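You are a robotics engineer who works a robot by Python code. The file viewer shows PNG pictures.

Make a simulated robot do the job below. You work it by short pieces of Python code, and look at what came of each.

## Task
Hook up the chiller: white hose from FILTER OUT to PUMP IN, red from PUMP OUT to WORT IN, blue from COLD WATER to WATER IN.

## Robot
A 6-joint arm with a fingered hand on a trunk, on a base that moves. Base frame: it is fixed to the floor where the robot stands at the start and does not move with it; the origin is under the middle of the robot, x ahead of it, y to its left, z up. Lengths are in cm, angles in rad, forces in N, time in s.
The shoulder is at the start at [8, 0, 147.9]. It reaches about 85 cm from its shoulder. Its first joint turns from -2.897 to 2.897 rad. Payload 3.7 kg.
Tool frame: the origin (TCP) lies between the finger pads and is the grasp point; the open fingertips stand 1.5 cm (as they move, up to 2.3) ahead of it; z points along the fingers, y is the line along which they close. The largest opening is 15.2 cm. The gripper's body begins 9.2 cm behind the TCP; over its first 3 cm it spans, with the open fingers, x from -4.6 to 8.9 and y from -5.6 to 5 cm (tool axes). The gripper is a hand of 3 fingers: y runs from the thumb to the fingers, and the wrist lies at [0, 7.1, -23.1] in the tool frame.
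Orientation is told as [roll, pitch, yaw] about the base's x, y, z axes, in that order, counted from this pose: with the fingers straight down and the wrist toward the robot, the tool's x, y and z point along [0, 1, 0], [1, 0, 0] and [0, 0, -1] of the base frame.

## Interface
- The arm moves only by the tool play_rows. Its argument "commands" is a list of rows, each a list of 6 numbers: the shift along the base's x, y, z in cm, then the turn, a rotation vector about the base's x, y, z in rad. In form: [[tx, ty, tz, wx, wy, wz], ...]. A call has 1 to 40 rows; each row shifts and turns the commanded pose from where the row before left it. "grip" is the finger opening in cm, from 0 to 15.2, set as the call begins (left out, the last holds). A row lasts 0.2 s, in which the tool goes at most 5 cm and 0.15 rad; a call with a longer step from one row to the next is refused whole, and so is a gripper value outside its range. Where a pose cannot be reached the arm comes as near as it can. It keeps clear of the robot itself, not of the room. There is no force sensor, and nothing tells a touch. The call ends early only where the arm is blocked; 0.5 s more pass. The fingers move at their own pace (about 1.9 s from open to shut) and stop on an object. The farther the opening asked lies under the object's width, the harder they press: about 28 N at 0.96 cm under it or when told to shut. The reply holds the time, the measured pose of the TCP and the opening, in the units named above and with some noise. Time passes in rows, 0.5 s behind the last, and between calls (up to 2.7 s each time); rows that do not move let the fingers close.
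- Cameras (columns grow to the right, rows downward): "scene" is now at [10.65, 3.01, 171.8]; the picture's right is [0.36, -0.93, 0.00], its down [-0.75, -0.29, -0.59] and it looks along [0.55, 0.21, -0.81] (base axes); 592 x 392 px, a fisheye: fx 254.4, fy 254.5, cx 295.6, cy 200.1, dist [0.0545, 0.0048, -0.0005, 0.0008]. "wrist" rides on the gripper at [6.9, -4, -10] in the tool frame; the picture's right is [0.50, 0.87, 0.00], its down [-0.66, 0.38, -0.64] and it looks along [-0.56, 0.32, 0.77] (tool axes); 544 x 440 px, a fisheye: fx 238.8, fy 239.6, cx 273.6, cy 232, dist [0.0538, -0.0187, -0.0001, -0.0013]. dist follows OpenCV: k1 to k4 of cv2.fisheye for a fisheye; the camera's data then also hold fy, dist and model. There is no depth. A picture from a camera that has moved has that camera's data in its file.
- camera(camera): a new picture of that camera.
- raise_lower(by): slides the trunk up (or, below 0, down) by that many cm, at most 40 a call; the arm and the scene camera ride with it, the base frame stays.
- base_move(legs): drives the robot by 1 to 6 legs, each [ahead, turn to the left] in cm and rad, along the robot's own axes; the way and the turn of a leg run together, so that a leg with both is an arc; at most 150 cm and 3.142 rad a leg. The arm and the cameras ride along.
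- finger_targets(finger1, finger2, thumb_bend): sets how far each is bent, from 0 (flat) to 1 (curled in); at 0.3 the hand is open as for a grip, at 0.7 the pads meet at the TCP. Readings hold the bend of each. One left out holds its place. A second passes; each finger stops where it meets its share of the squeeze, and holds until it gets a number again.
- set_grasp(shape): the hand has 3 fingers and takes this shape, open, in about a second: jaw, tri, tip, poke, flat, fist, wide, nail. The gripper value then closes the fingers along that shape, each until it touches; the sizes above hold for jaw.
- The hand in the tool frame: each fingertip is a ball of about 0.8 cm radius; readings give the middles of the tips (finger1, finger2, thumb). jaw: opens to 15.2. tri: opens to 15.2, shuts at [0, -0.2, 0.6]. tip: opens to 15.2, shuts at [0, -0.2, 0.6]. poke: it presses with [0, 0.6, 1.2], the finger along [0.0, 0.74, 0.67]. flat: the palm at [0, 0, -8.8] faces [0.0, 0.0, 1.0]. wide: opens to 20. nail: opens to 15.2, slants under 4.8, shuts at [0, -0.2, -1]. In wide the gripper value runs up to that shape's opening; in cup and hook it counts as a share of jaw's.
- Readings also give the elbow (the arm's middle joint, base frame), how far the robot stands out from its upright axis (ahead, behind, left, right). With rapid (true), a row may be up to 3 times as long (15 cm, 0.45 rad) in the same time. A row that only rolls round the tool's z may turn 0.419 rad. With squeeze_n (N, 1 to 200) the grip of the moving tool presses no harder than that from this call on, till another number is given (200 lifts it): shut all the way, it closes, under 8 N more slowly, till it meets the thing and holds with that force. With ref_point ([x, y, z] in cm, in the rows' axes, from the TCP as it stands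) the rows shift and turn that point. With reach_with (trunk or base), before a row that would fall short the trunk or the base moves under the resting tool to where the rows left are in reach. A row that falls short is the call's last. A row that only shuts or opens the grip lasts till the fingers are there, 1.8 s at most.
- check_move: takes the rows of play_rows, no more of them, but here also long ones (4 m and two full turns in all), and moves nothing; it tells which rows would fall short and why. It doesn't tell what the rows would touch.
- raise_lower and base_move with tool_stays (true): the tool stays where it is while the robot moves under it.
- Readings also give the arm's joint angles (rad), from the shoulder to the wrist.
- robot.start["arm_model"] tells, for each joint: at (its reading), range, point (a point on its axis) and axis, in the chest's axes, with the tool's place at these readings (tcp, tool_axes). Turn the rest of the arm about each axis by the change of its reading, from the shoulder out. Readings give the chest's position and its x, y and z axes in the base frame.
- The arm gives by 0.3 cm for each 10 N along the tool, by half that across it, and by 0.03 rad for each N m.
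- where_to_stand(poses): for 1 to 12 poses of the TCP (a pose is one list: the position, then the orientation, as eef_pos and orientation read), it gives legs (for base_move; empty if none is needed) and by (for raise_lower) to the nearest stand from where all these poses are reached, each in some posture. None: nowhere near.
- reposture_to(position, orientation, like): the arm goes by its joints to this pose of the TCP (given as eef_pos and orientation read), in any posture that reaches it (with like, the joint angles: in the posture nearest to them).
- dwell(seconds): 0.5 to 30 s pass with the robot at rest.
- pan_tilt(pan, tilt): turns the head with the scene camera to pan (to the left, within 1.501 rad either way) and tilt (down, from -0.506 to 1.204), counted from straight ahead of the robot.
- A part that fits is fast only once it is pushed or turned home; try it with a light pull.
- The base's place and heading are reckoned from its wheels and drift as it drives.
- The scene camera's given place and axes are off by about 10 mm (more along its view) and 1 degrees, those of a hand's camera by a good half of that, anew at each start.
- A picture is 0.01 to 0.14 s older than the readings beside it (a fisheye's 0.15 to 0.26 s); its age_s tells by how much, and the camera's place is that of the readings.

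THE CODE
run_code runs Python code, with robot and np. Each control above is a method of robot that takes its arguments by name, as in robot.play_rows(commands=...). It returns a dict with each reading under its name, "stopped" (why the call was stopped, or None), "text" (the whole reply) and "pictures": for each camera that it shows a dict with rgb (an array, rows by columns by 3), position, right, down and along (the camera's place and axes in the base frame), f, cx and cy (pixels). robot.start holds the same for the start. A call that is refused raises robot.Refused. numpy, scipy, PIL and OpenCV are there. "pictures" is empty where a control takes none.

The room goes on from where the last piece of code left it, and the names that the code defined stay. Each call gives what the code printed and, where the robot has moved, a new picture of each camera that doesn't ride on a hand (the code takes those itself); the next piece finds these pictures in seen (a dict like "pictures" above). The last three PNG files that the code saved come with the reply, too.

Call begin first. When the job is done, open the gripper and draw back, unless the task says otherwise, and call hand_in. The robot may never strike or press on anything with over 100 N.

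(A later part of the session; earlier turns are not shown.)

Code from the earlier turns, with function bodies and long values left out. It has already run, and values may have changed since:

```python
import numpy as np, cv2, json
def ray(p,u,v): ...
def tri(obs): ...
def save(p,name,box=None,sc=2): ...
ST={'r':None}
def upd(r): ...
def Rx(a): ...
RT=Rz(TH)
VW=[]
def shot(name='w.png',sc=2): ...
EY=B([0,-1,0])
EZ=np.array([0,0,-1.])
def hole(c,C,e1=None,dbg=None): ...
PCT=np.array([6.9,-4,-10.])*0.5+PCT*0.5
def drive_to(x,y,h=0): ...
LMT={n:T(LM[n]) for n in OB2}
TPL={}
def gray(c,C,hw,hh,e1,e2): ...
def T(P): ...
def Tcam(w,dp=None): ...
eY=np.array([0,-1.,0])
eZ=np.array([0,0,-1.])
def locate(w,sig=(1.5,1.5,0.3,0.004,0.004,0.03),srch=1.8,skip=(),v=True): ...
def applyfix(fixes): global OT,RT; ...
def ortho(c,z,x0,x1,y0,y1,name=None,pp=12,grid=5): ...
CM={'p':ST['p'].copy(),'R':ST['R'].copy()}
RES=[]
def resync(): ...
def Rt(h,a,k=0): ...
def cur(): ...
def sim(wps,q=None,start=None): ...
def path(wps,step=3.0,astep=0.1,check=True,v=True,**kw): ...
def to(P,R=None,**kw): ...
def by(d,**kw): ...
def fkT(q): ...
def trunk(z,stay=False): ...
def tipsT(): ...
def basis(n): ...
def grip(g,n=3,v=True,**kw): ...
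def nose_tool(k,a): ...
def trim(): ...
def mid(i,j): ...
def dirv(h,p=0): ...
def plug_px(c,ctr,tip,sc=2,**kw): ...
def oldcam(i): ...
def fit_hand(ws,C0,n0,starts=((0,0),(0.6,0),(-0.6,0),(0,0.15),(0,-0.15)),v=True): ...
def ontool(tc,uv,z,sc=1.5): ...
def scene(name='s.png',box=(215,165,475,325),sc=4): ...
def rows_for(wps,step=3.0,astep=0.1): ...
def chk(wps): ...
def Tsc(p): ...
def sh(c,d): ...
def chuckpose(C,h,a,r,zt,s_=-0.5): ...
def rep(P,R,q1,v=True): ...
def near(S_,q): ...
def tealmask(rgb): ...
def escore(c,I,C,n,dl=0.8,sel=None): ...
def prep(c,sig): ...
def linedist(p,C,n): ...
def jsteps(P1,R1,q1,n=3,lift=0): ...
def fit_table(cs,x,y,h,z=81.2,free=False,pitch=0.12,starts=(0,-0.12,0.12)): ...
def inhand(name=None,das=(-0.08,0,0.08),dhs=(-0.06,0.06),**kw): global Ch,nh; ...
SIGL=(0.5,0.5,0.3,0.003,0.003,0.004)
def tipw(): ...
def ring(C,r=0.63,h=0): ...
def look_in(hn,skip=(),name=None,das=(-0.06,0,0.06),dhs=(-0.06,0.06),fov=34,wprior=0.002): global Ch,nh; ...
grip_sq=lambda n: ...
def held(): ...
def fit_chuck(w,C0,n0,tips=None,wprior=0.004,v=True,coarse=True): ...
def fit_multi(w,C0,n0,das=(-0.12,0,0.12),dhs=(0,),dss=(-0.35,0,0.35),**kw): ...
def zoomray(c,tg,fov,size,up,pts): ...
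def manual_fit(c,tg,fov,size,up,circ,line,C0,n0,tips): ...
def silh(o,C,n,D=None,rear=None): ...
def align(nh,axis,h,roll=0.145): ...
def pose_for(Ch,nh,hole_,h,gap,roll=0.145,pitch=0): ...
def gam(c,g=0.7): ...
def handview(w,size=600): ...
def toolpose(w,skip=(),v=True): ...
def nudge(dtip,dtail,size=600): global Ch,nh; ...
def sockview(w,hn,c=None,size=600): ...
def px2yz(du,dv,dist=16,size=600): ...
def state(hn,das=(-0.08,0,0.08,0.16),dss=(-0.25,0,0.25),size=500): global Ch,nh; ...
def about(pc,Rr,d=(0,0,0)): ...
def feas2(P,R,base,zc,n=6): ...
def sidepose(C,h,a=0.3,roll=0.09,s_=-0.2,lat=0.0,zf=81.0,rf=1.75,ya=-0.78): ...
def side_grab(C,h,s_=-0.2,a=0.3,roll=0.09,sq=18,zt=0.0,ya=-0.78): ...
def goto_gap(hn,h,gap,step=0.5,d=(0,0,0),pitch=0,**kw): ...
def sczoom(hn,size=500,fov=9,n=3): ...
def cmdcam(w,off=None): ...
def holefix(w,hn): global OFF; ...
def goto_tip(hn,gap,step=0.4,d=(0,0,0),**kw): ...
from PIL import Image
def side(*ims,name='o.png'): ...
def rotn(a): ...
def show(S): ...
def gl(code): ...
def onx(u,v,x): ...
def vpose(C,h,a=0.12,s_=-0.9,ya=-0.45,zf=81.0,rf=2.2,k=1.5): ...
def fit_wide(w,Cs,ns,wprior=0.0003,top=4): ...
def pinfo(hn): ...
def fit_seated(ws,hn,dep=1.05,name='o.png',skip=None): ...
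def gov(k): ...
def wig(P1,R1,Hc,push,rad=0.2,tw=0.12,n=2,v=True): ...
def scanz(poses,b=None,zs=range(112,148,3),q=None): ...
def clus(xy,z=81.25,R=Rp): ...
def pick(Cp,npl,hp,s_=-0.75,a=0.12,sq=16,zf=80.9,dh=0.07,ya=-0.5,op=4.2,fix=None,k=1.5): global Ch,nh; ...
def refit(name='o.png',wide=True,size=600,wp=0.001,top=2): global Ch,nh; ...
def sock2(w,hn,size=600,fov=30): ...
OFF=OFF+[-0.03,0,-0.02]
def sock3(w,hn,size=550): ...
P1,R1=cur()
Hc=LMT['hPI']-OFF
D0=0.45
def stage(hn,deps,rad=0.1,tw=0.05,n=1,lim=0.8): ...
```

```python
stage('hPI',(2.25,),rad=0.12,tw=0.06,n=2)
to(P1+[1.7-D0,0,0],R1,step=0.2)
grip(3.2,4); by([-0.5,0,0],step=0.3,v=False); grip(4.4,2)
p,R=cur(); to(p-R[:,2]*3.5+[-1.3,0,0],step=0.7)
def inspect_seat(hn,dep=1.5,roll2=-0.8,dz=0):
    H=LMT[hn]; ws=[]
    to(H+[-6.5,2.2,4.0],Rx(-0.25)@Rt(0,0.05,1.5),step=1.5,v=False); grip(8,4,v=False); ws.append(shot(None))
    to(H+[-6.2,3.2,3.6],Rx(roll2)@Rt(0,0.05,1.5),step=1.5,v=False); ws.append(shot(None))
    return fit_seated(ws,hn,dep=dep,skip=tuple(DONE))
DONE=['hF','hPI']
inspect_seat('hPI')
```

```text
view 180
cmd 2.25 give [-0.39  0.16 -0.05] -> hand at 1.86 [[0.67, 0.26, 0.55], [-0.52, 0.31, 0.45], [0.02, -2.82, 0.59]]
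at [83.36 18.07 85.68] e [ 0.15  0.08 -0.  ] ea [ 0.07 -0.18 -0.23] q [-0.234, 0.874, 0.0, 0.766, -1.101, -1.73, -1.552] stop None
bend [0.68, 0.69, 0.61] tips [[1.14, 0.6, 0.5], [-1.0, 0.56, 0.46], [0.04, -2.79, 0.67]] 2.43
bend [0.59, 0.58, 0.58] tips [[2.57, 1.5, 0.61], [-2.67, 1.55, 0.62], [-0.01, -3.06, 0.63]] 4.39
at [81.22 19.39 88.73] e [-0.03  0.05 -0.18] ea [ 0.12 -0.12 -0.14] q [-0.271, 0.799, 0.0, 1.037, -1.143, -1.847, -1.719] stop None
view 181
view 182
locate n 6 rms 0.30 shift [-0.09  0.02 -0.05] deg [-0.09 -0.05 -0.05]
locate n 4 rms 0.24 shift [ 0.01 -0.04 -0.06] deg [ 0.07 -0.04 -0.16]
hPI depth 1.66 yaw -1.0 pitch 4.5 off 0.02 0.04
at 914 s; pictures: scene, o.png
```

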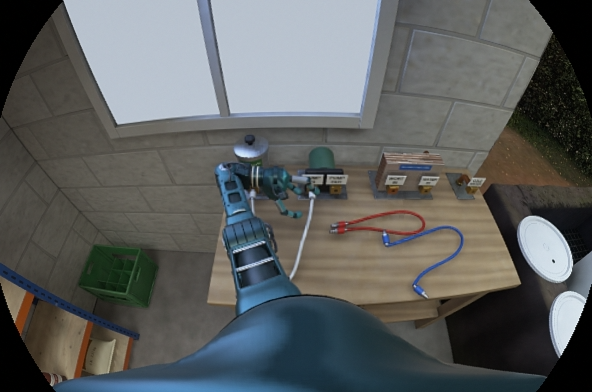

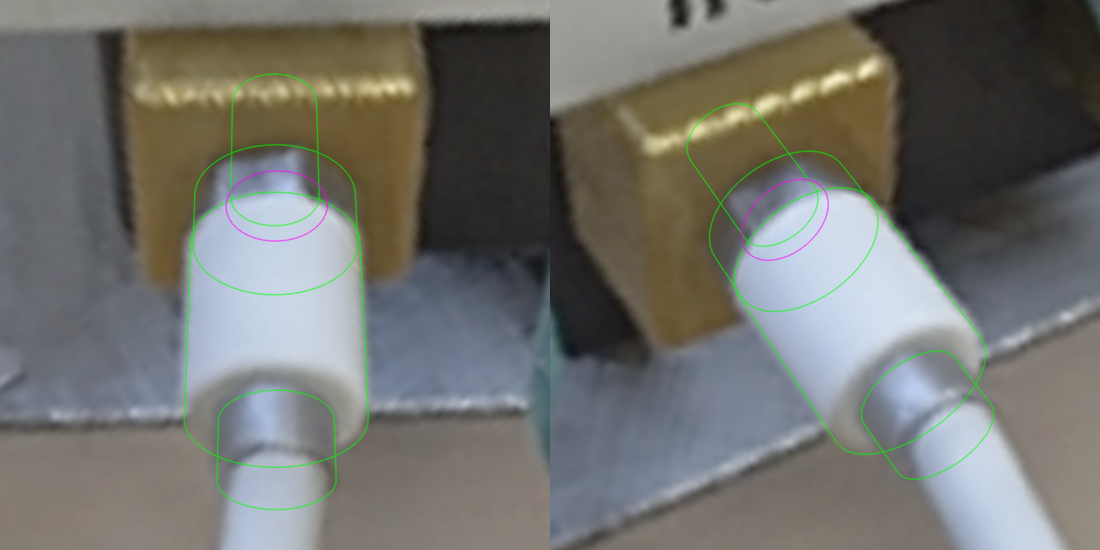

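```python
p,R=cur(); to(p+[-2.5,0.5,1.5],step=1.5); grip(5,3,v=False); trunk(140)
wps=[(np.array([70,8,104.]),Rt(0.0,0.3,1.5))]; print(sim(wps)); path(wps)
drive_to(20.0,-17,0); resync(); print(T(ST['p']))
grip(9,4,v=False)
w=shot('w.png',2); c_,f_=locate(w,skip=DONE)
```

```text
at [77.02 20.48 90.52] e [-0.01  0.11 -0.09] ea [ 0.23 -0.04  0.02] q [-0.419, 0.738, 0.0, 0.946, -1.534, -1.962, -1.627] stop None
chest [14.95, 24.55, 139.82] None [ 77.02  20.27 105.39]
(array([ 0.16,  0.35,  0.  ,  2.06, -0.69, -1.9 , -2.02]), {'maxstep': 0.16, 'err': 0.0, 'margin': 0.07})
at [ 70.05   8.02 103.99] e [ 0.05  0.02 -0.01] ea [ 0.17 -0.17 -0.08] q [0.157, 0.351, 0.0, 2.059, -0.689, -1.911, -2.014] stop None
None [ 19.44 -17.07  -0.03] [54.8, 26.8, 30.4, 30.4]
[ 68.3  -31.94 104.03]
view 183
locate: too few ['W2']
at 933 s; pictures: scene, w.png
```

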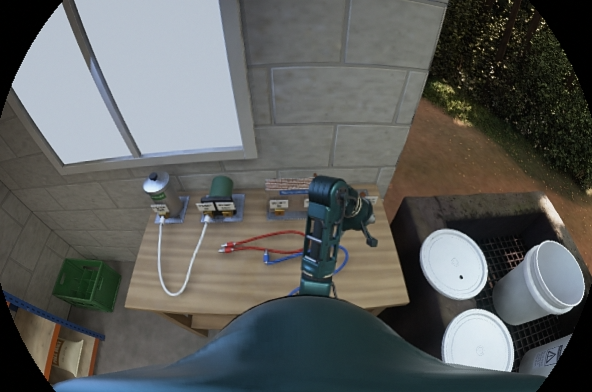

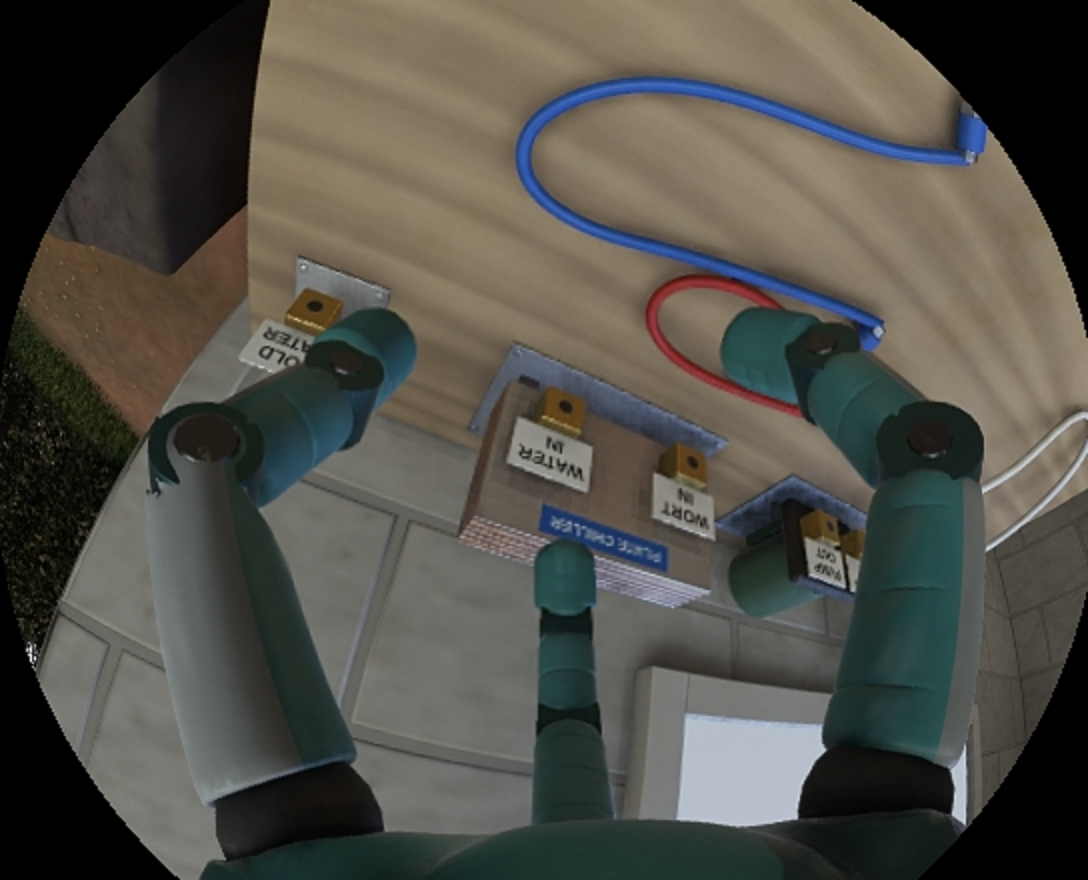

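```python
print({k:np.round(v,2).tolist() for k,v in LMT.items()}); print({k:(np.shape(v) if not isinstance(v,(tuple,dict)) else type(v)) for k,v in TPL.items()}, eY,eZ,EY,EZ)
wps=[(np.array([70,-8,94.]),Rt(0.0,0.35,1.5))]; print(sim(wps)); path(wps)
w=shot('w.png',2); c_,f_=locate(w,skip=DONE)
```

```text
{'hPO': [85.85, 8.66, 85.49], 'hPI': [85.73, 16.67, 85.51], 'hF': [85.48, 36.73, 85.5], 'hW': [86.13, -11.86, 85.48], 'PO0': [87.07, 6.5, 88.65], 'PO1': [87.04, 10.82, 88.66], 'PO2': [87.07, 6.51, 90.69], 'PO3': [87.03, 10.84, 90.68], 'PI0': [87.03, 14.63, 88.6], 'PI1': [86.95, 18.8, 88.57], 'PI2': [86.99, 14.41, 90.68], 'PI3': [86.93, 18.88, 90.65], 'F0': [86.78, 34.19, 88.63], 'F1': [86.67, 38.59, 88.66], 'F2': [86.77, 34.27, 90.69], 'F3': [86.7, 38.59, 90.72], 'W0': [87.38, -13.89, 88.58], 'W1': [87.49, -9.5, 88.2], 'W2': [87.35, -13.97, 90.68], 'W3': [87.32, -9.44, 90.3]}
{'PO0': (43, 47), 'PO1': (43, 47), 'PO2': (43, 47), 'PO3': (43, 47), 'PI0': (43, 47), 'PI1': (43, 47), 'PI2': (43, 47), 'PI3': (43, 47), 'F0': (43, 47), 'F1': (43, 47), 'F2': (43, 47), 'F3': (43, 47), 'W0': (43, 47), 'W1': (43, 47), 'W2': (43, 47), 'W3': (43, 47)} [ 0. -1.  0.] [ 0.  0. -1.] [ 0.23 -0.97  0.  ] [ 0.  0. -1.]
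(array([-0.49,  0.29,  0.  ,  1.71, -0.83, -1.91, -1.32]), {'maxstep': 0.06, 'err': 0.0, 'margin': 0.09})
at [69.9  -7.63 93.95] e [-0.1   0.37 -0.05] ea [-0.34  0.   -0.19] q [-0.503, 0.291, 0.0, 1.698, -0.834, -1.918, -1.311] stop None
view 184
locate n 12 rms 0.10 shift [-0.1   0.29  0.  ] deg [ 0.01 -0.    0.06]
at 935 s; pictures: scene, w.png
```

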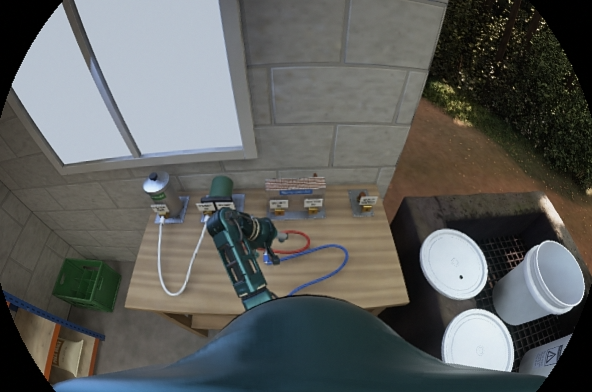

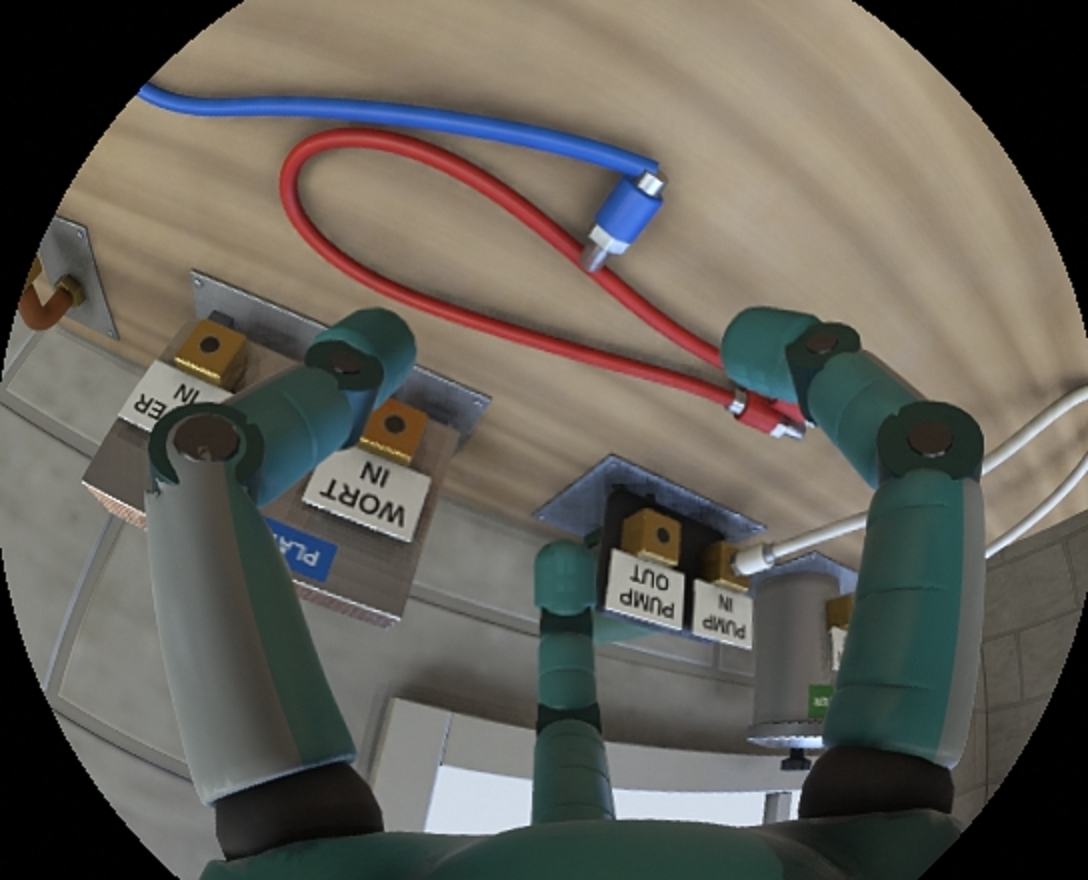

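```python
applyfix([f_]); resync()
views=[]
for P_,h_ in (([74,-22,91],-0.25),([73,-30,90],0.15),([74,-43,90],-0.3),([72,-49,91],0.1)):
    wps=[(np.array(P_,float),Rt(h_,0.4,1.5))]; q_,i_=sim(wps)
    if i_['err']>0.1: print('skip',P_,q_,i_); continue
    path(wps); w=shot(None); views.append(w)
side(*[Image.fromarray(w['rgb']) for w in views[:2]],name='a.png'); side(*[Image.fromarray(w['rgb']) for w in views[2:]],name='b.png')
```

```text
frame 0.2385592917358939 [ 0.08 -0.41 -0.01]
at [ 74.06 -22.21  91.32] e [ 0.06 -0.21  0.32] ea [ 0.32 -0.14  0.15] q [-0.141, 0.309, 0.0, 1.555, -0.789, -1.712, -1.258] stop None
view 185
at [ 73.02 -30.09  90.07] e [ 0.02 -0.09  0.07] ea [-0.04 -0.12  0.04] q [0.161, 0.204, 0.0, 1.665, -0.545, -1.292, -1.784] stop None
view 186
at [ 73.94 -43.19  90.14] e [-0.06 -0.19  0.14] ea [ 0.27 -0.5   0.26] q [0.353, 0.414, 0.0, 1.347, -0.672, -1.342, -1.508] stop None
view 187
at [ 72.03 -49.36  91.17] e [ 0.03 -0.36  0.17] ea [0.22 0.14 0.38] q [0.597, 0.426, 0.0, 1.365, -0.312, -1.066, -2.122] stop None
view 188
at 944 s; pictures: scene, a.png, b.png
```

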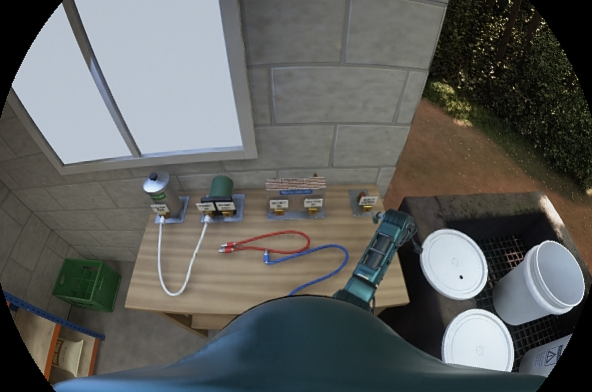

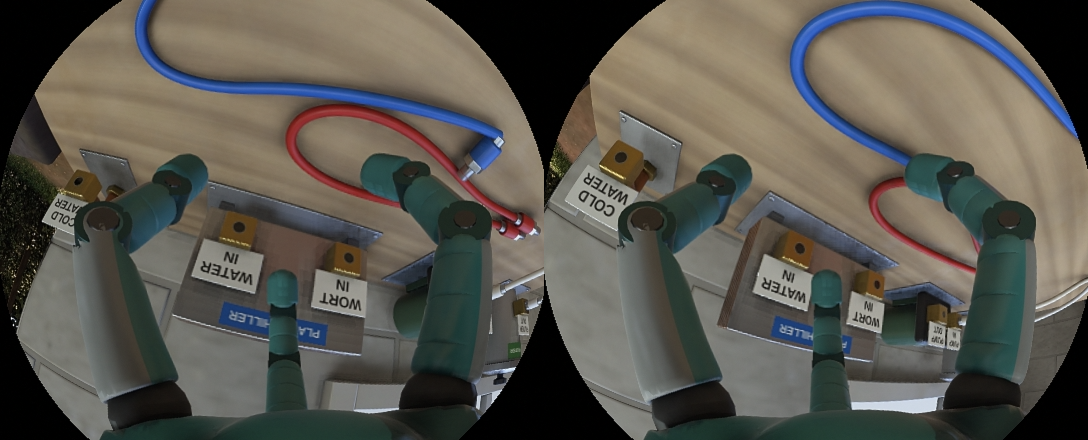

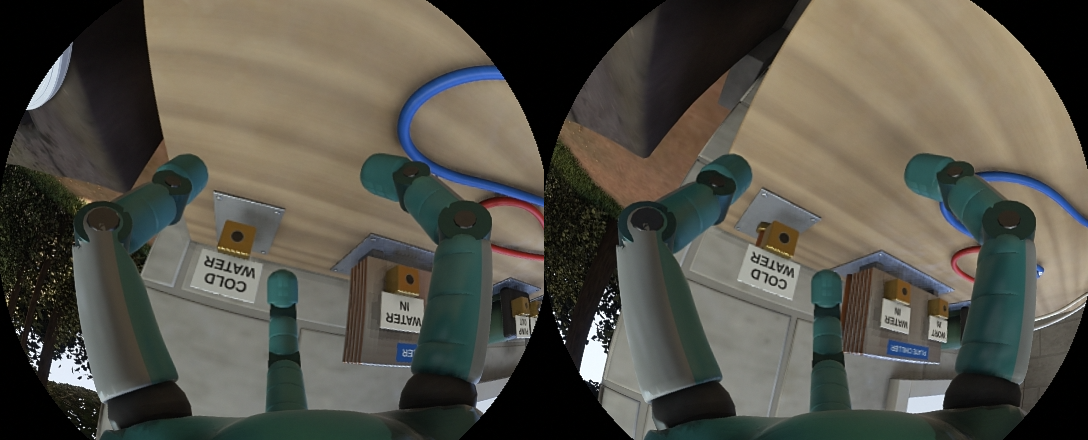

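```python
cs=[]
for w in views:
    c_,f_=locate(w,sig=SIGL,srch=0.8,skip=DONE); cs.append(c_)
for nm,px in (('hWA',[(0,238,228),(1,799-544,248),(2,410,279),(3,903-544,289)]),('hC',[(0,82,181),(1,621-544,157),(2,237,237),(3,784-544,238)])):
    X,res=tri([(cs[k],u,v) for k,u,v in px]); print(nm,X,res)
    for it in range(2):
        ob=[]
        for k,u,v in px:
            d=ray(cs[k],u,v); X0=cs[k]['position']+d*(X[0]-cs[k]['position'][0])/d[0]
            uv,dia,m=hole(cs[k],X0,eY); ob.append((cs[k],*uv)); 
            if it: print('  dia %.2f'%dia)
        X,res=tri(ob)
    print(nm,X,res,'line x',85.48+0.0134*(36.73-X[1])); LMT[nm]=X
```

```text
locate n 5 rms 0.26 shift [ 0.29  0.1  -0.04] deg [-0.07  0.03 -0.08]
locate n 5 rms 0.26 shift [ 0.12  0.01 -0.21] deg [-0.13  0.02 -0.1 ]
locate: too few []
locate: too few []
hWA [ 86.28 -24.83  85.41] [[0.8, -2.1], [0.8, -0.4], [-1.8, 0.1], [0.2, 1.8]]
  dia 1.25
  dia 1.25
  dia 1.26
  dia 1.24
hWA [ 86.12 -24.84  85.51] [[-0.1, -0.7], [0.8, -0.1], [-0.4, 0.5], [-0.2, 0.3]] line x 86.30499499457547
hC [ 87.   -46.28  85.2 ] [[-1.8, -0.2], [2.1, 0.9], [1.2, -0.5], [-1.4, -0.1]]
  dia 1.15
  dia 1.27
  dia 1.28
  dia 1.26
hC [ 86.58 -46.36  85.42] [[-0.2, -0.9], [0.6, -0.1], [0.3, 0.5], [-0.8, 0.6]] line x 86.59339026787072
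at 944 s; pictures: none, as the robot has not moved
```

```python
LMT['hWA']=np.array([86.3,-24.86,85.49]); LMT['hC']=np.array([86.58,-46.38,85.49])
ims=[]
for nm,pre,k,(u,v) in (('hWA','A',0,(238,228)),('hC','C',2,(237,237))):
    c=dict(cs[k]); d=ray(c,u,v); X0=c['position']+d*(LMT[nm][0]-c['position'][0])/d[0]
    uv,dia,m=hole(c,X0,eY); d=ray(c,*uv); X0=c['position']+d*(LMT[nm][0]-c['position'][0])/d[0]; print(nm,X0-LMT[nm])
    c['position']=c['position']-(X0-LMT[nm])
    for j,(dy,dz) in enumerate(((-2.15,3.15),(2.15,3.15),(-2.15,5.15),(2.15,5.15))):
        X=LMT[nm]+[1.21-0.0134*dy,dy,dz]; LMT[pre+str(j)]=X; TPL[pre+str(j)]=gray(c,X,1.15,1.05,eY,eZ); ims.append(cv2.resize(TPL[pre+str(j)],None,fx=2,fy=2).clip(0,255).astype(np.uint8))
side(*[np.dstack([i]*3) for i in ims],name='a.png')
for w in views: c_,f_=locate(w,sig=SIGL,srch=0.8,skip=DONE)
wps=[(np.array([66,-25,104.]),Rt(0.0,0.25,1.5))]; print(sim(wps)); path(wps)
w=shot(None); c_,f_=locate(w,sig=SIGL,srch=0.8,skip=DONE)
ortho(c_,80.8,46,90,-58,18,'o.png',pp=13,grid=5)
```

```text
hWA [0.   0.05 0.  ]
hC [ 0.   -0.03 -0.12]
locate n 13 rms 0.29 shift [ 0.18  0.11 -0.01] deg [-0.16 -0.   -0.17]
locate n 13 rms 0.39 shift [ 0.18 -0.02 -0.18] deg [-0.2   0.03 -0.  ]
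locate n 9 rms 0.21 shift [0.2  0.12 0.05] deg [-0.05 -0.02 -0.26]
locate n 10 rms 0.18 shift [0.12 0.05 0.14] deg [-0.19 -0.03 -0.13]
(array([-0.02,  0.29,  0.  ,  2.15, -0.79, -2.01, -2.01]), {'maxstep': 0.11, 'err': 0.59, 'margin': 0.0})
Traceback (most recent call last):
  File "code193", line 11, in <module>
    wps=[(np.array([66,-25,104.]),Rt(0.0,0.25,1.5))]; print(sim(wps)); path(wps)
                                                                       ~~~~^^^^^
  File "code22", line 19, in path
    if i['err']>0.1 or i['maxstep']>0.6: raise Exception('path bad %s %s'%(q,i))
                                         ^^^^^^^^^^^^^^^^^^^^^^^^^^^^^^^^^^^^^^^
Exception: path bad [-0.02  0.29  0.    2.15 -0.79 -2.01 -2.01] {'maxstep': 0.11, 'err': 0.59, 'margin': 0.0}
at 944 s; pictures: a.png
```

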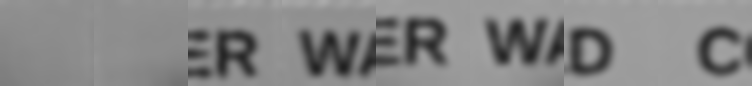

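```python
for k_ in ('A0','A1'): LMT.pop(k_); TPL.pop(k_)
c=dict(cs[0]); c['position']=c['position']-[0,0.05,0]; X=LMT['hWA']+[1.21,0,3.15]; LMT['A0']=X; TPL['A0']=gray(c,X,1.15,1.05,eY,eZ)
wps=[(np.array([64,-25,102.]),Rt(0.0,0.35,1.5))]; print(sim(wps)); path(wps)
w=shot(None); c_,f_=locate(w,sig=SIGL,srch=0.8,skip=DONE)
ortho(c_,80.8,46,90,-58,18,'o.png',pp=13,grid=5)
```

```text
(array([-0.02,  0.15,  0.  ,  2.26, -0.75, -1.93, -1.91]), {'maxstep': 0.11, 'err': 0.0, 'margin': 0.08})
at [ 64.25 -25.14 101.98] e [ 0.25 -0.14 -0.02] ea [ 0.34 -0.29  0.04] q [-0.01, 0.152, 0.0, 2.255, -0.733, -1.92, -1.908] stop None
view 189
locate n 7 rms 0.08 shift [0.09 0.01 0.06] deg [-0.01 -0.01 -0.  ]
at 947 s; pictures: scene, o.png
```

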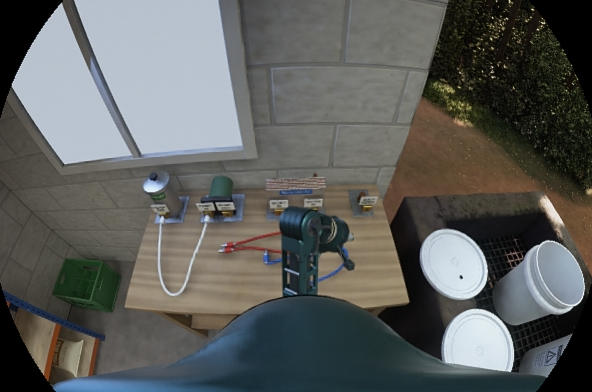

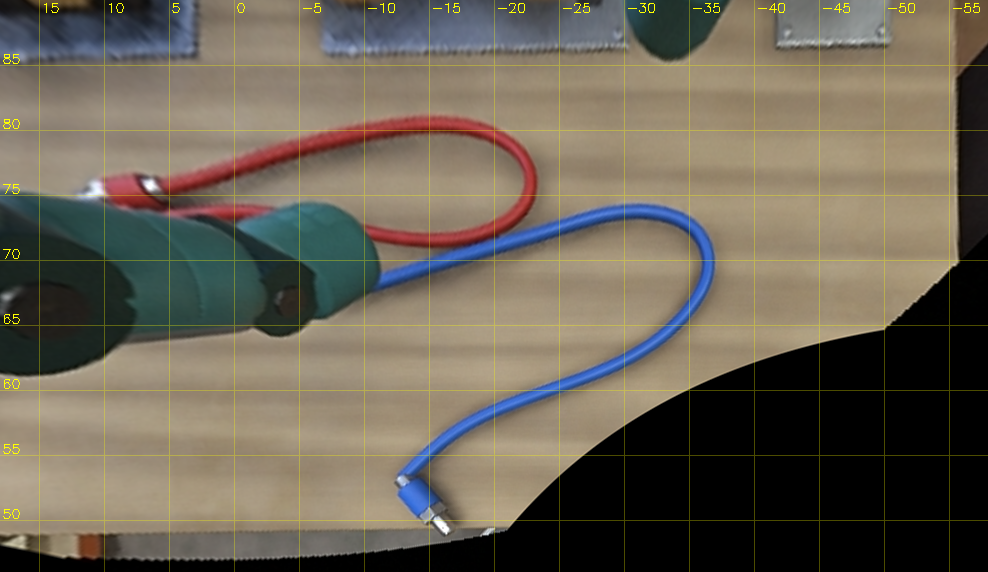

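```python
def hp_(xy,h,z=81.0,a=0.03): return vpose(xy,h,a=a,s_=0,ya=-0.45,zf=z,rf=1.6)
plan=[hp_([70,-36.5],0.0,86),hp_([70,-36.5],0.0),hp_([66,-46],-0.35,82.5),hp_([60,-52],-0.8,82.5),hp_([55,-49],-1.35,82.5),hp_([53,-44],-1.75,82.5)]
scanz(plan,zs=range(126,144,3))
```

```text
126 q4 1.64 q6 -1.84 q7 -2.1 | q4 1.54 q6 -1.71 q7 -2.0 | q4 1.45 q6 -1.79 q7 -1.9 | q4 1.36 q6 -1.93 q7 -1.7 |   --   |   --  
129 q4 1.58 q6 -1.76 q7 -2.1 | q4 1.46 q6 -1.63 q7 -2.0 | q4 1.38 q6 -1.71 q7 -1.9 | q4 1.28 q6 -1.85 q7 -1.6 |   --   |   --  
132 q4 1.51 q6 -1.68 q7 -2.0 | q4 1.37 q6 -1.55 q7 -1.9 | q4 1.28 q6 -1.63 q7 -1.8 | q4 1.19 q6 -1.77 q7 -1.6 |   --   |   --  
135 q4 1.43 q6 -1.60 q7 -1.9 | q4 1.26 q6 -1.46 q7 -1.8 | q4 1.18 q6 -1.54 q7 -1.7 | q4 1.07 q6 -1.69 q7 -1.5 |   --   |   --  
138 q4 1.33 q6 -1.52 q7 -1.9 | q4 1.13 q6 -1.36 q7 -1.8 | q4 1.05 q6 -1.45 q7 -1.7 | q4 0.93 q6 -1.59 q7 -1.4 | q4 1.06 q6 -1.95 q7 -1.0 |   --  
141 q4 1.22 q6 -1.43 q7 -1.8 | q4 0.97 q6 -1.26 q7 -1.7 | q4 0.88 q6 -1.34 q7 -1.6 | q4 0.73 q6 -1.47 q7 -1.3 | q4 0.90 q6 -1.83 q7 -1.0 |   --
at 947 s; pictures: none, as the robot has not moved
```

```python
trunk(141.5); grip(4.0,3,v=False)
def pinch(xy,h,z=80.95,a=0.03,sq=12,look=True,zh=80.75):
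    Pg,Rg_=hp_(xy,h,85,a); to(Pg,Rg_,v=False); grip(4.0,3,v=False); by([0,0,0],v=False); RES[:]=RES[-2:]; trim()
    Pg,Rg_=hp_(xy,h,z+0.9,a); to(Pg,Rg_,step=1.0,v=False); trim(); Pg,Rg_=hp_(xy,h,z,a); to(Pg,Rg_,step=0.4); grip(0,8,squeeze_n=sq); print(tipsT())
pinch([69.9,-36.45],0.0)
by([0,0,1.3],step=0.6,v=False)
path(plan[2:4],step=1.0,astep=0.05); print(ST['r']['fingertips'])
w=shot('w.png',1.5); ps=scene('s.png',box=(200,185,440,325),sc=4)
```

```text
chest [22.92, -12.2, 141.26] None [ 64.22 -25.08 103.67]
at [ 70.15 -35.86  82.05] e [0.27 0.14 0.46] ea [-0.   -0.57 -0.13] q [0.229, 0.452, 0.0, 0.983, -0.695, -1.262, -1.665] stop None
bend [0.7, 0.72, 0.7] tips [[0.69, 0.43, 0.64], [-0.72, 0.39, -0.14], [0.01, -1.06, 0.74]] 0.59
[[ 69.47 -35.52  81.29]
 [ 70.85 -35.56  82.11]
 [ 70.14 -37.01  81.21]]
at [ 60.15 -51.67  83.14] e [-0.16  0.01 -0.  ] ea [-0.04  0.04  0.27] q [0.614, 0.634, 0.0, 0.684, -0.703, -1.445, -1.283] stop None
[[0.39, 0.23, 0.8], [-0.62, 0.43, 0.13], [-0.08, -0.41, 0.71]]
view 190
at 963 s; pictures: scene, w.png, s.png
```

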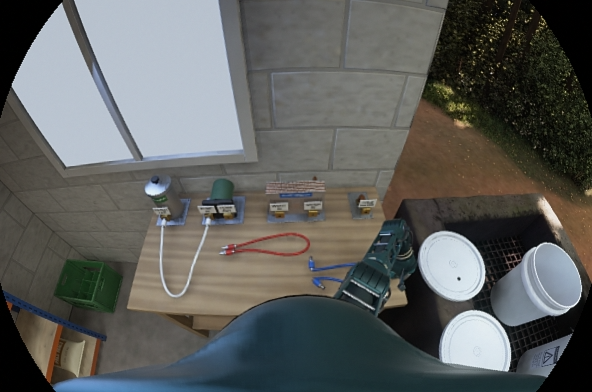

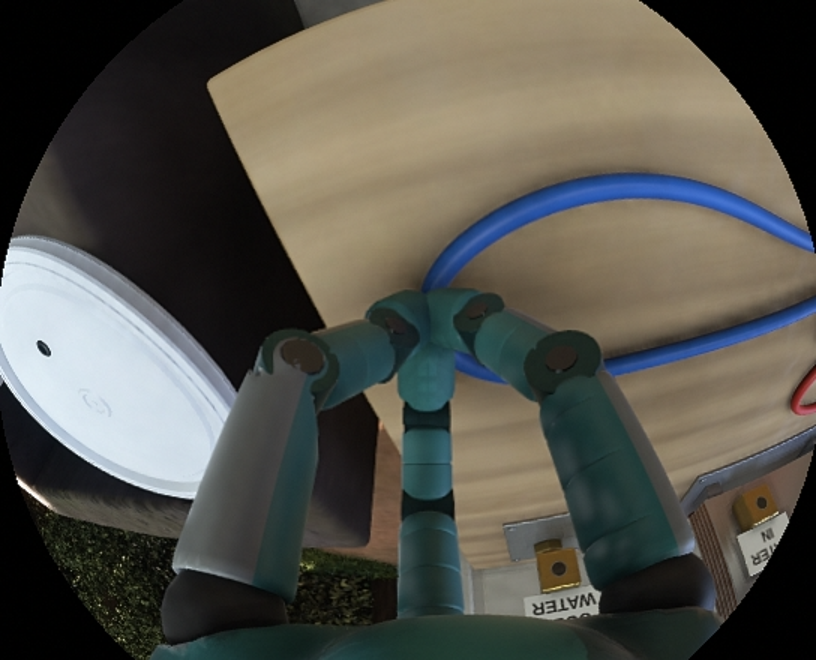

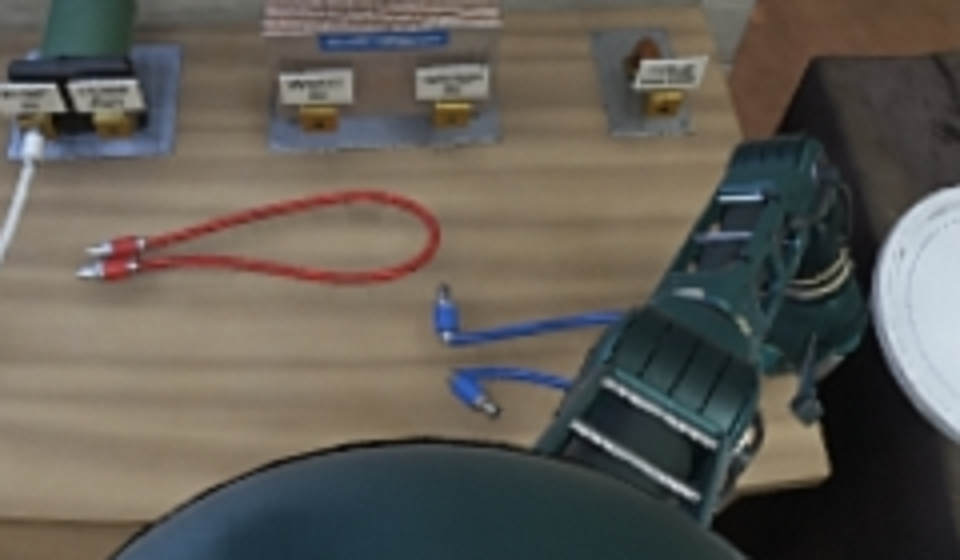

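```python
by([0,0,4],step=1.5,v=False); grip(4,3,v=False)
def hp_(xy,h,z=81.0,a=0.03,ya=-0.3): return vpose(xy,h,a=a,s_=0,ya=ya,zf=z,rf=1.6)
plan=[hp_([76,-22.7],1.047,86,ya=0),hp_([76,-22.7],1.047,ya=0),hp_([70,-19.5],0.75,82.5,ya=0),hp_([62,-16.5],0.4,82.5,ya=0),hp_([55,-11],0.1,82.5,ya=0),hp_([53,-6],-0.1,82.5,ya=0)]
scanz(plan,zs=range(130,148,3))
```

```text
130   --   |   --   | q4 1.76 q6 -1.52 q7 -2.4 | q4 1.96 q6 -1.82 q7 -2.0 |   --   |   --  
133   --   |   --   | q4 1.67 q6 -1.43 q7 -2.3 | q4 1.88 q6 -1.74 q7 -1.9 |   --   |   --  
136   --   |   --   | q4 1.58 q6 -1.33 q7 -2.2 | q4 1.79 q6 -1.65 q7 -1.9 | q4 1.88 q6 -2.01 q7 -1.5 |   --  
139   --   |   --   | q4 1.47 q6 -1.23 q7 -2.2 | q4 1.68 q6 -1.56 q7 -1.8 | q4 1.77 q6 -1.92 q7 -1.4 |   --  
142   --   |   --   | q4 1.35 q6 -1.13 q7 -2.1 | q4 1.57 q6 -1.48 q7 -1.7 | q4 1.66 q6 -1.83 q7 -1.3 |   --  
145   --   |   --   | q4 1.20 q6 -1.03 q7 -2.0 | q4 1.44 q6 -1.38 q7 -1.7 | q4 1.53 q6 -1.74 q7 -1.2 | q4 1.46 q6 -1.94 q7 -0.9
at 966 s; pictures: scene
```

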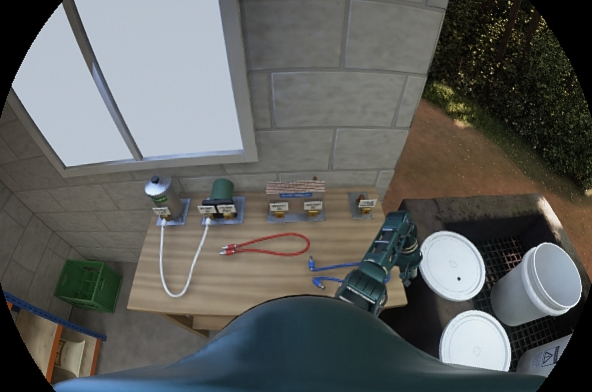

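```python
trunk(145)
p,R=cur()
pre=[(np.array([68,-36,92.]),Rt(0.1,0.1,1.5))]
for k in range(1,7): print(sim(pre+plan[:k]))
```

```text
chest [22.94, -12.28, 144.67] None [ 60.55 -51.74  90.59]
(array([ 0.01,  0.39,  0.  ,  1.13, -0.35, -0.9 , -2.54]), {'maxstep': 0.06, 'err': 0.0, 'margin': 0.4})
(array([ 0.01,  0.45,  0.  ,  0.83, -0.44, -0.68, -2.4 ]), {'maxstep': 0.17, 'err': 0.0, 'margin': 0.4})
(array([-0.11,  0.25,  0.  ,  1.22, -0.59, -1.05, -2.05]), {'maxstep': 0.17, 'err': 0.0, 'margin': 0.4})
(array([-0.27,  0.07,  0.  ,  1.45, -0.69, -1.4 , -1.66]), {'maxstep': 0.17, 'err': 0.0, 'margin': 0.4})
(array([-0.51, -0.01,  0.  ,  1.54, -0.67, -1.76, -1.24]), {'maxstep': 0.17, 'err': 0.0, 'margin': 0.25})
(array([-0.67,  0.06,  0.  ,  1.47, -0.57, -1.95, -0.94]), {'maxstep': 0.17, 'err': 0.0, 'margin': 0.05})
at 967 s; pictures: scene
```

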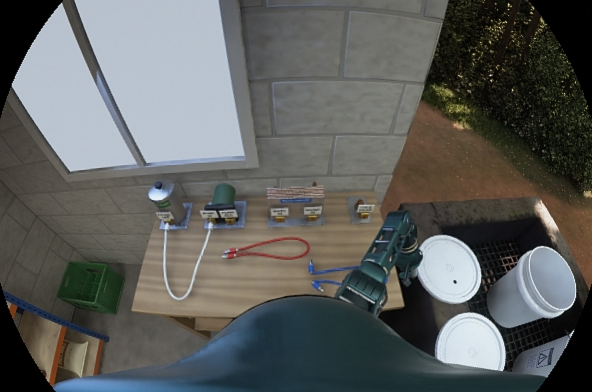

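```python
def settle(Pg,Rg_,n=2,tol=0.12,step=0.4):
    # reach Pg by the measured pose
    for it in range(n+1):
        to(Pg,Rg_,step=step,v=False); r=upd(robot.dwell(seconds=0.5)); e=(RES[-1][:3]+T(ST['p'])-Pg)/2
        if np.abs(e).max()<tol or it==n: break
        CM['p']=CM['p']+RT@e
    print('settled e',e); return e
def pinch(xy,h,z=80.92,a=0.03,sq=12,ya=-0.3):
    Pg,Rg_=hp_(xy,h,84,a,ya); to(Pg,Rg_,v=False); grip(4.0,3,v=False)
    Pg,Rg_=hp_(xy,h,z+0.7,a,ya); settle(Pg,Rg_,step=0.8); Pg,Rg_=hp_(xy,h,z,a,ya); to(Pg,Rg_,step=0.35); grip(0,8,squeeze_n=sq); print(tipsT())
path(pre+plan[:1])
w=shot(None); c_,f_=locate(w,sig=SIGL,srch=0.8,skip=DONE); ortho(Tcam(w),80.7,66,86,-32,-10,'o.png',pp=26,grid=2)
```

```text
at [ 76.14 -22.85  87.01] e [ 0.15 -0.13  0.37] ea [-0.25 -0.32 -0.42] q [0.016, 0.391, 0.0, 1.141, -0.353, -0.906, -2.532] stop None
view 191
locate n 4 rms 0.02 shift [ 0.16  0.02 -0.04] deg [-0.04 -0.03  0.03]
at 972 s; pictures: scene, o.png
```

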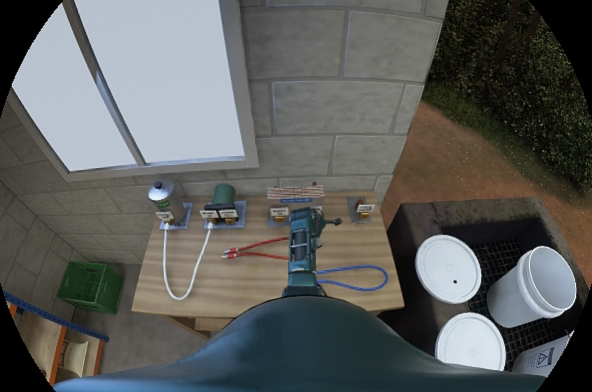

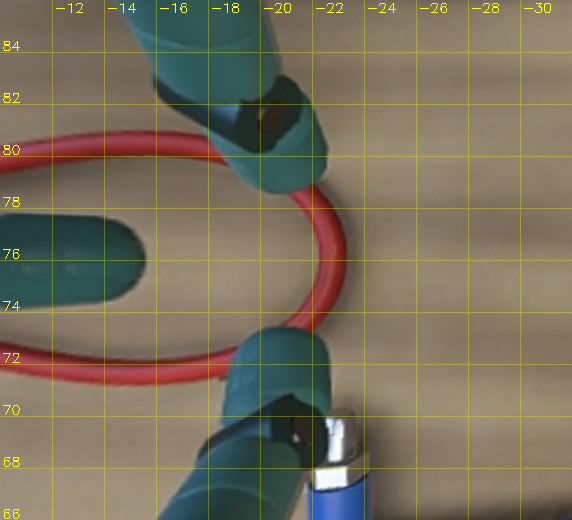

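```python
pinch([76,-22.65],1.047,ya=0,sq=10)
by([0,0,1.0],step=0.6,v=False); print(ST['r']['fingertips'])
path(plan[2:4],step=1.0,astep=0.05); print(ST['r']['fingertips']); w=shot('w2.png',1.5)
path(plan[4:],step=1.0,astep=0.05); print(ST['r']['fingertips']); w=shot('w.png',1.5)
```

```text
settled e [ 0.08 -0.05 -0.06]
at [ 76.11 -22.69  81.56] e [ 0.12 -0.02 -0.  ] ea [-0.14 -0.25  0.04] q [0.016, 0.464, 0.0, 0.792, -0.457, -0.651, -2.388] stop None
bend [0.66, 0.68, 0.68] tips [[1.32, 0.8, 0.59], [-0.98, 0.56, 0.68], [0.03, -1.28, 0.67]] 0.74
[[ 74.81 -23.53  80.94]
 [ 76.17 -21.65  80.93]
 [ 77.26 -23.45  80.92]]
[[1.28, 0.72, 0.64], [-1.14, 0.65, 0.76], [0.01, -1.17, 0.7]]
at [ 62.08 -16.61  82.83] e [ 0.1  -0.1  -0.31] ea [-0.04 -0.2  -0.13] q [-0.26, 0.079, 0.0, 1.421, -0.696, -1.374, -1.644] stop None
[[1.2, 0.72, 0.64], [-1.14, 0.65, 0.76], [-0.02, -1.09, 0.55]]
view 192
at [52.97 -6.04 83.08] e [-0.01 -0.04 -0.06] ea [-0.3  -0.14 -0.13] q [-0.665, 0.063, 0.0, 1.449, -0.569, -1.943, -0.927] stop None
[[1.1, 0.71, 0.58], [-1.14, 0.65, 0.76], [-0.02, -1.09, 0.55]]
view 193
at 988 s; pictures: scene, w2.png, w.png
```

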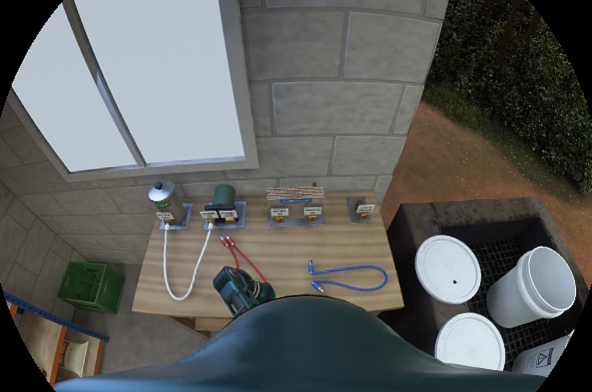

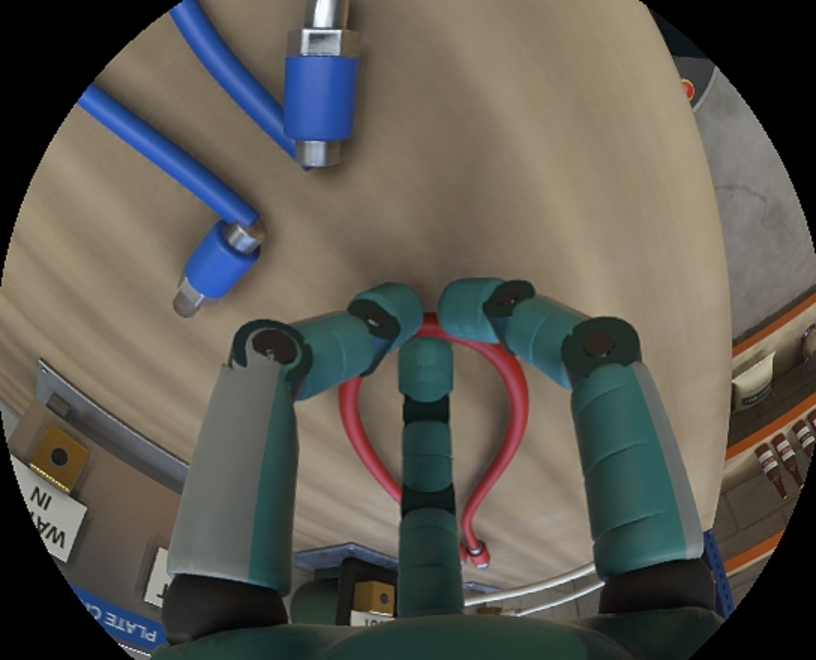

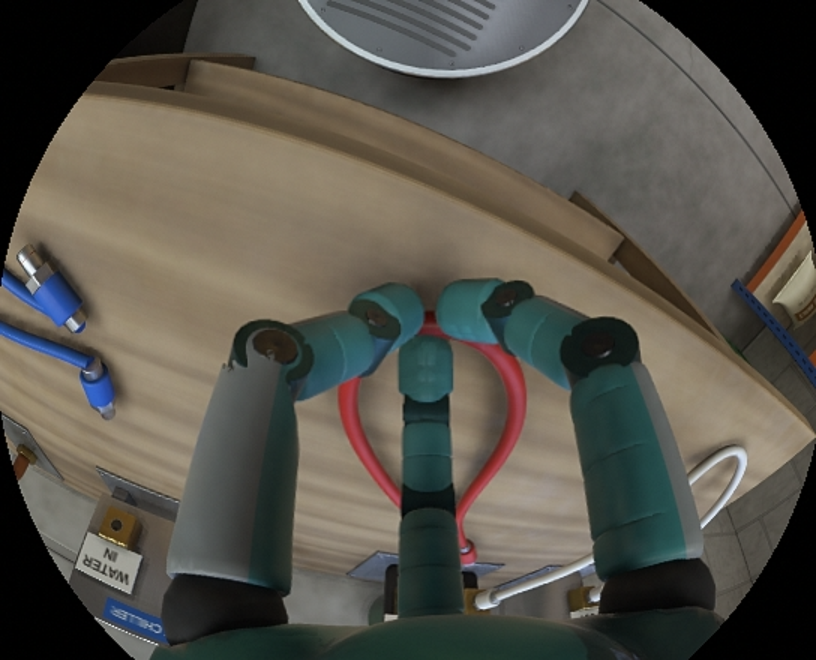

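```python
by([-0.5,-0.5,-1.2],step=0.6,v=False); grip(4.2,6,v=False); by([0,0,3],step=1.5,v=False)
wps=[(np.array([62,-12,92.]),Rt(0.1,0.25,1.5)),(np.array([68,-28,104.]),Rt(0.0,0.3,1.5))]; print(sim(wps)); path(wps)
drive_to(20.0,6,0); resync(); print(T(ST['p']))
grip(9,4,v=False)
w=shot('w.png',2); c_,f_=locate(w,skip=DONE)
```

```text
(array([ 0.06,  0.23,  0.  ,  2.  , -0.68, -1.79, -1.88]), {'maxstep': 0.08, 'err': 0.0, 'margin': 0.03})
at [ 67.96 -28.14 103.79] e [-0.04 -0.14 -0.21] ea [-0.34  0.29 -0.14] q [0.066, 0.232, 0.0, 1.997, -0.686, -1.785, -1.878] stop None
None [20.19  6.14 -0.  ] [54.2, 26.8, 30.4, 30.4]
[ 69.11  -4.04 103.81]
view 194
locate n 10 rms 0.08 shift [-0.07 -0.18  0.07] deg [-0.1  -0.02 -0.23]
at 1006 s; pictures: scene, w.png
```

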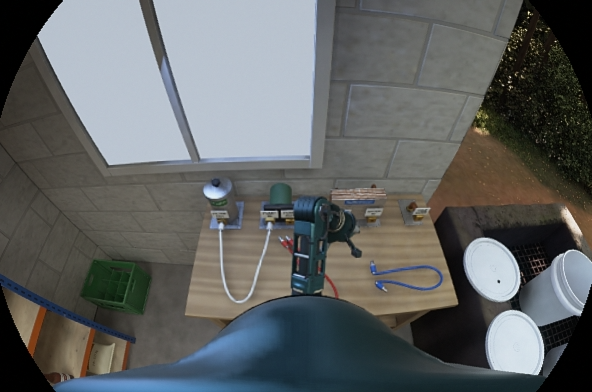

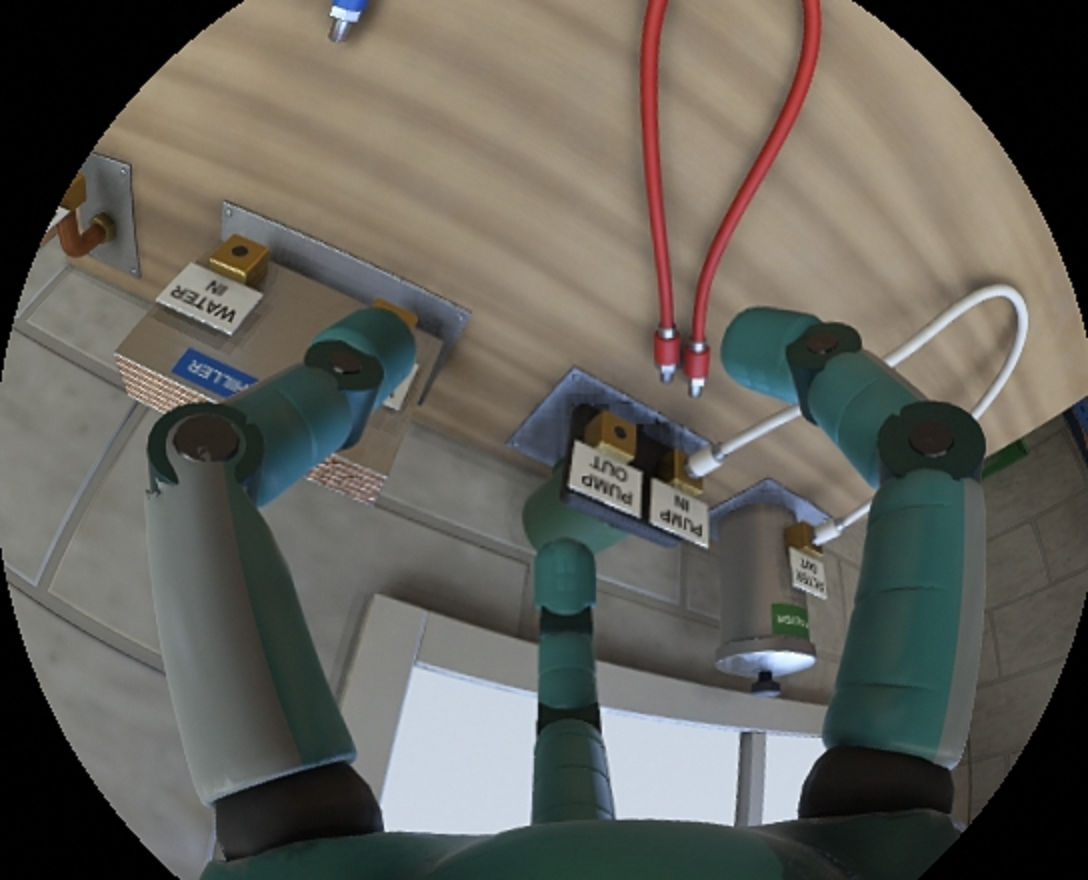

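```python
applyfix([f_]); resync()
wps=[(np.array([70,3,92.]),Rt(0.4,0.2,1.5))]; print(sim(wps)); path(wps)
w=shot('w.png',2); c_,f_=locate(w,sig=SIGL,srch=0.8,skip=DONE)
ortho(c_,80.9,56,88,-14,22,'o.png',pp=24,grid=2)
```

```text
frame 0.24260257605631194 [ 0.13 -0.46 -0.08]
(array([-0.07,  0.15,  0.  ,  1.65, -0.6 , -1.4 , -1.86]), {'maxstep': 0.07, 'err': 0.0, 'margin': 0.29})
at [70.28  3.   91.97] e [ 0.28 -0.   -0.03] ea [ 0.12 -0.14  0.03] q [-0.075, 0.157, 0.0, 1.651, -0.597, -1.4, -1.857] stop None
view 195
locate n 12 rms 0.10 shift [-0.04 -0.04 -0.05] deg [-0.09 -0.01  0.04]
at 1009 s; pictures: scene, w.png, o.png
```

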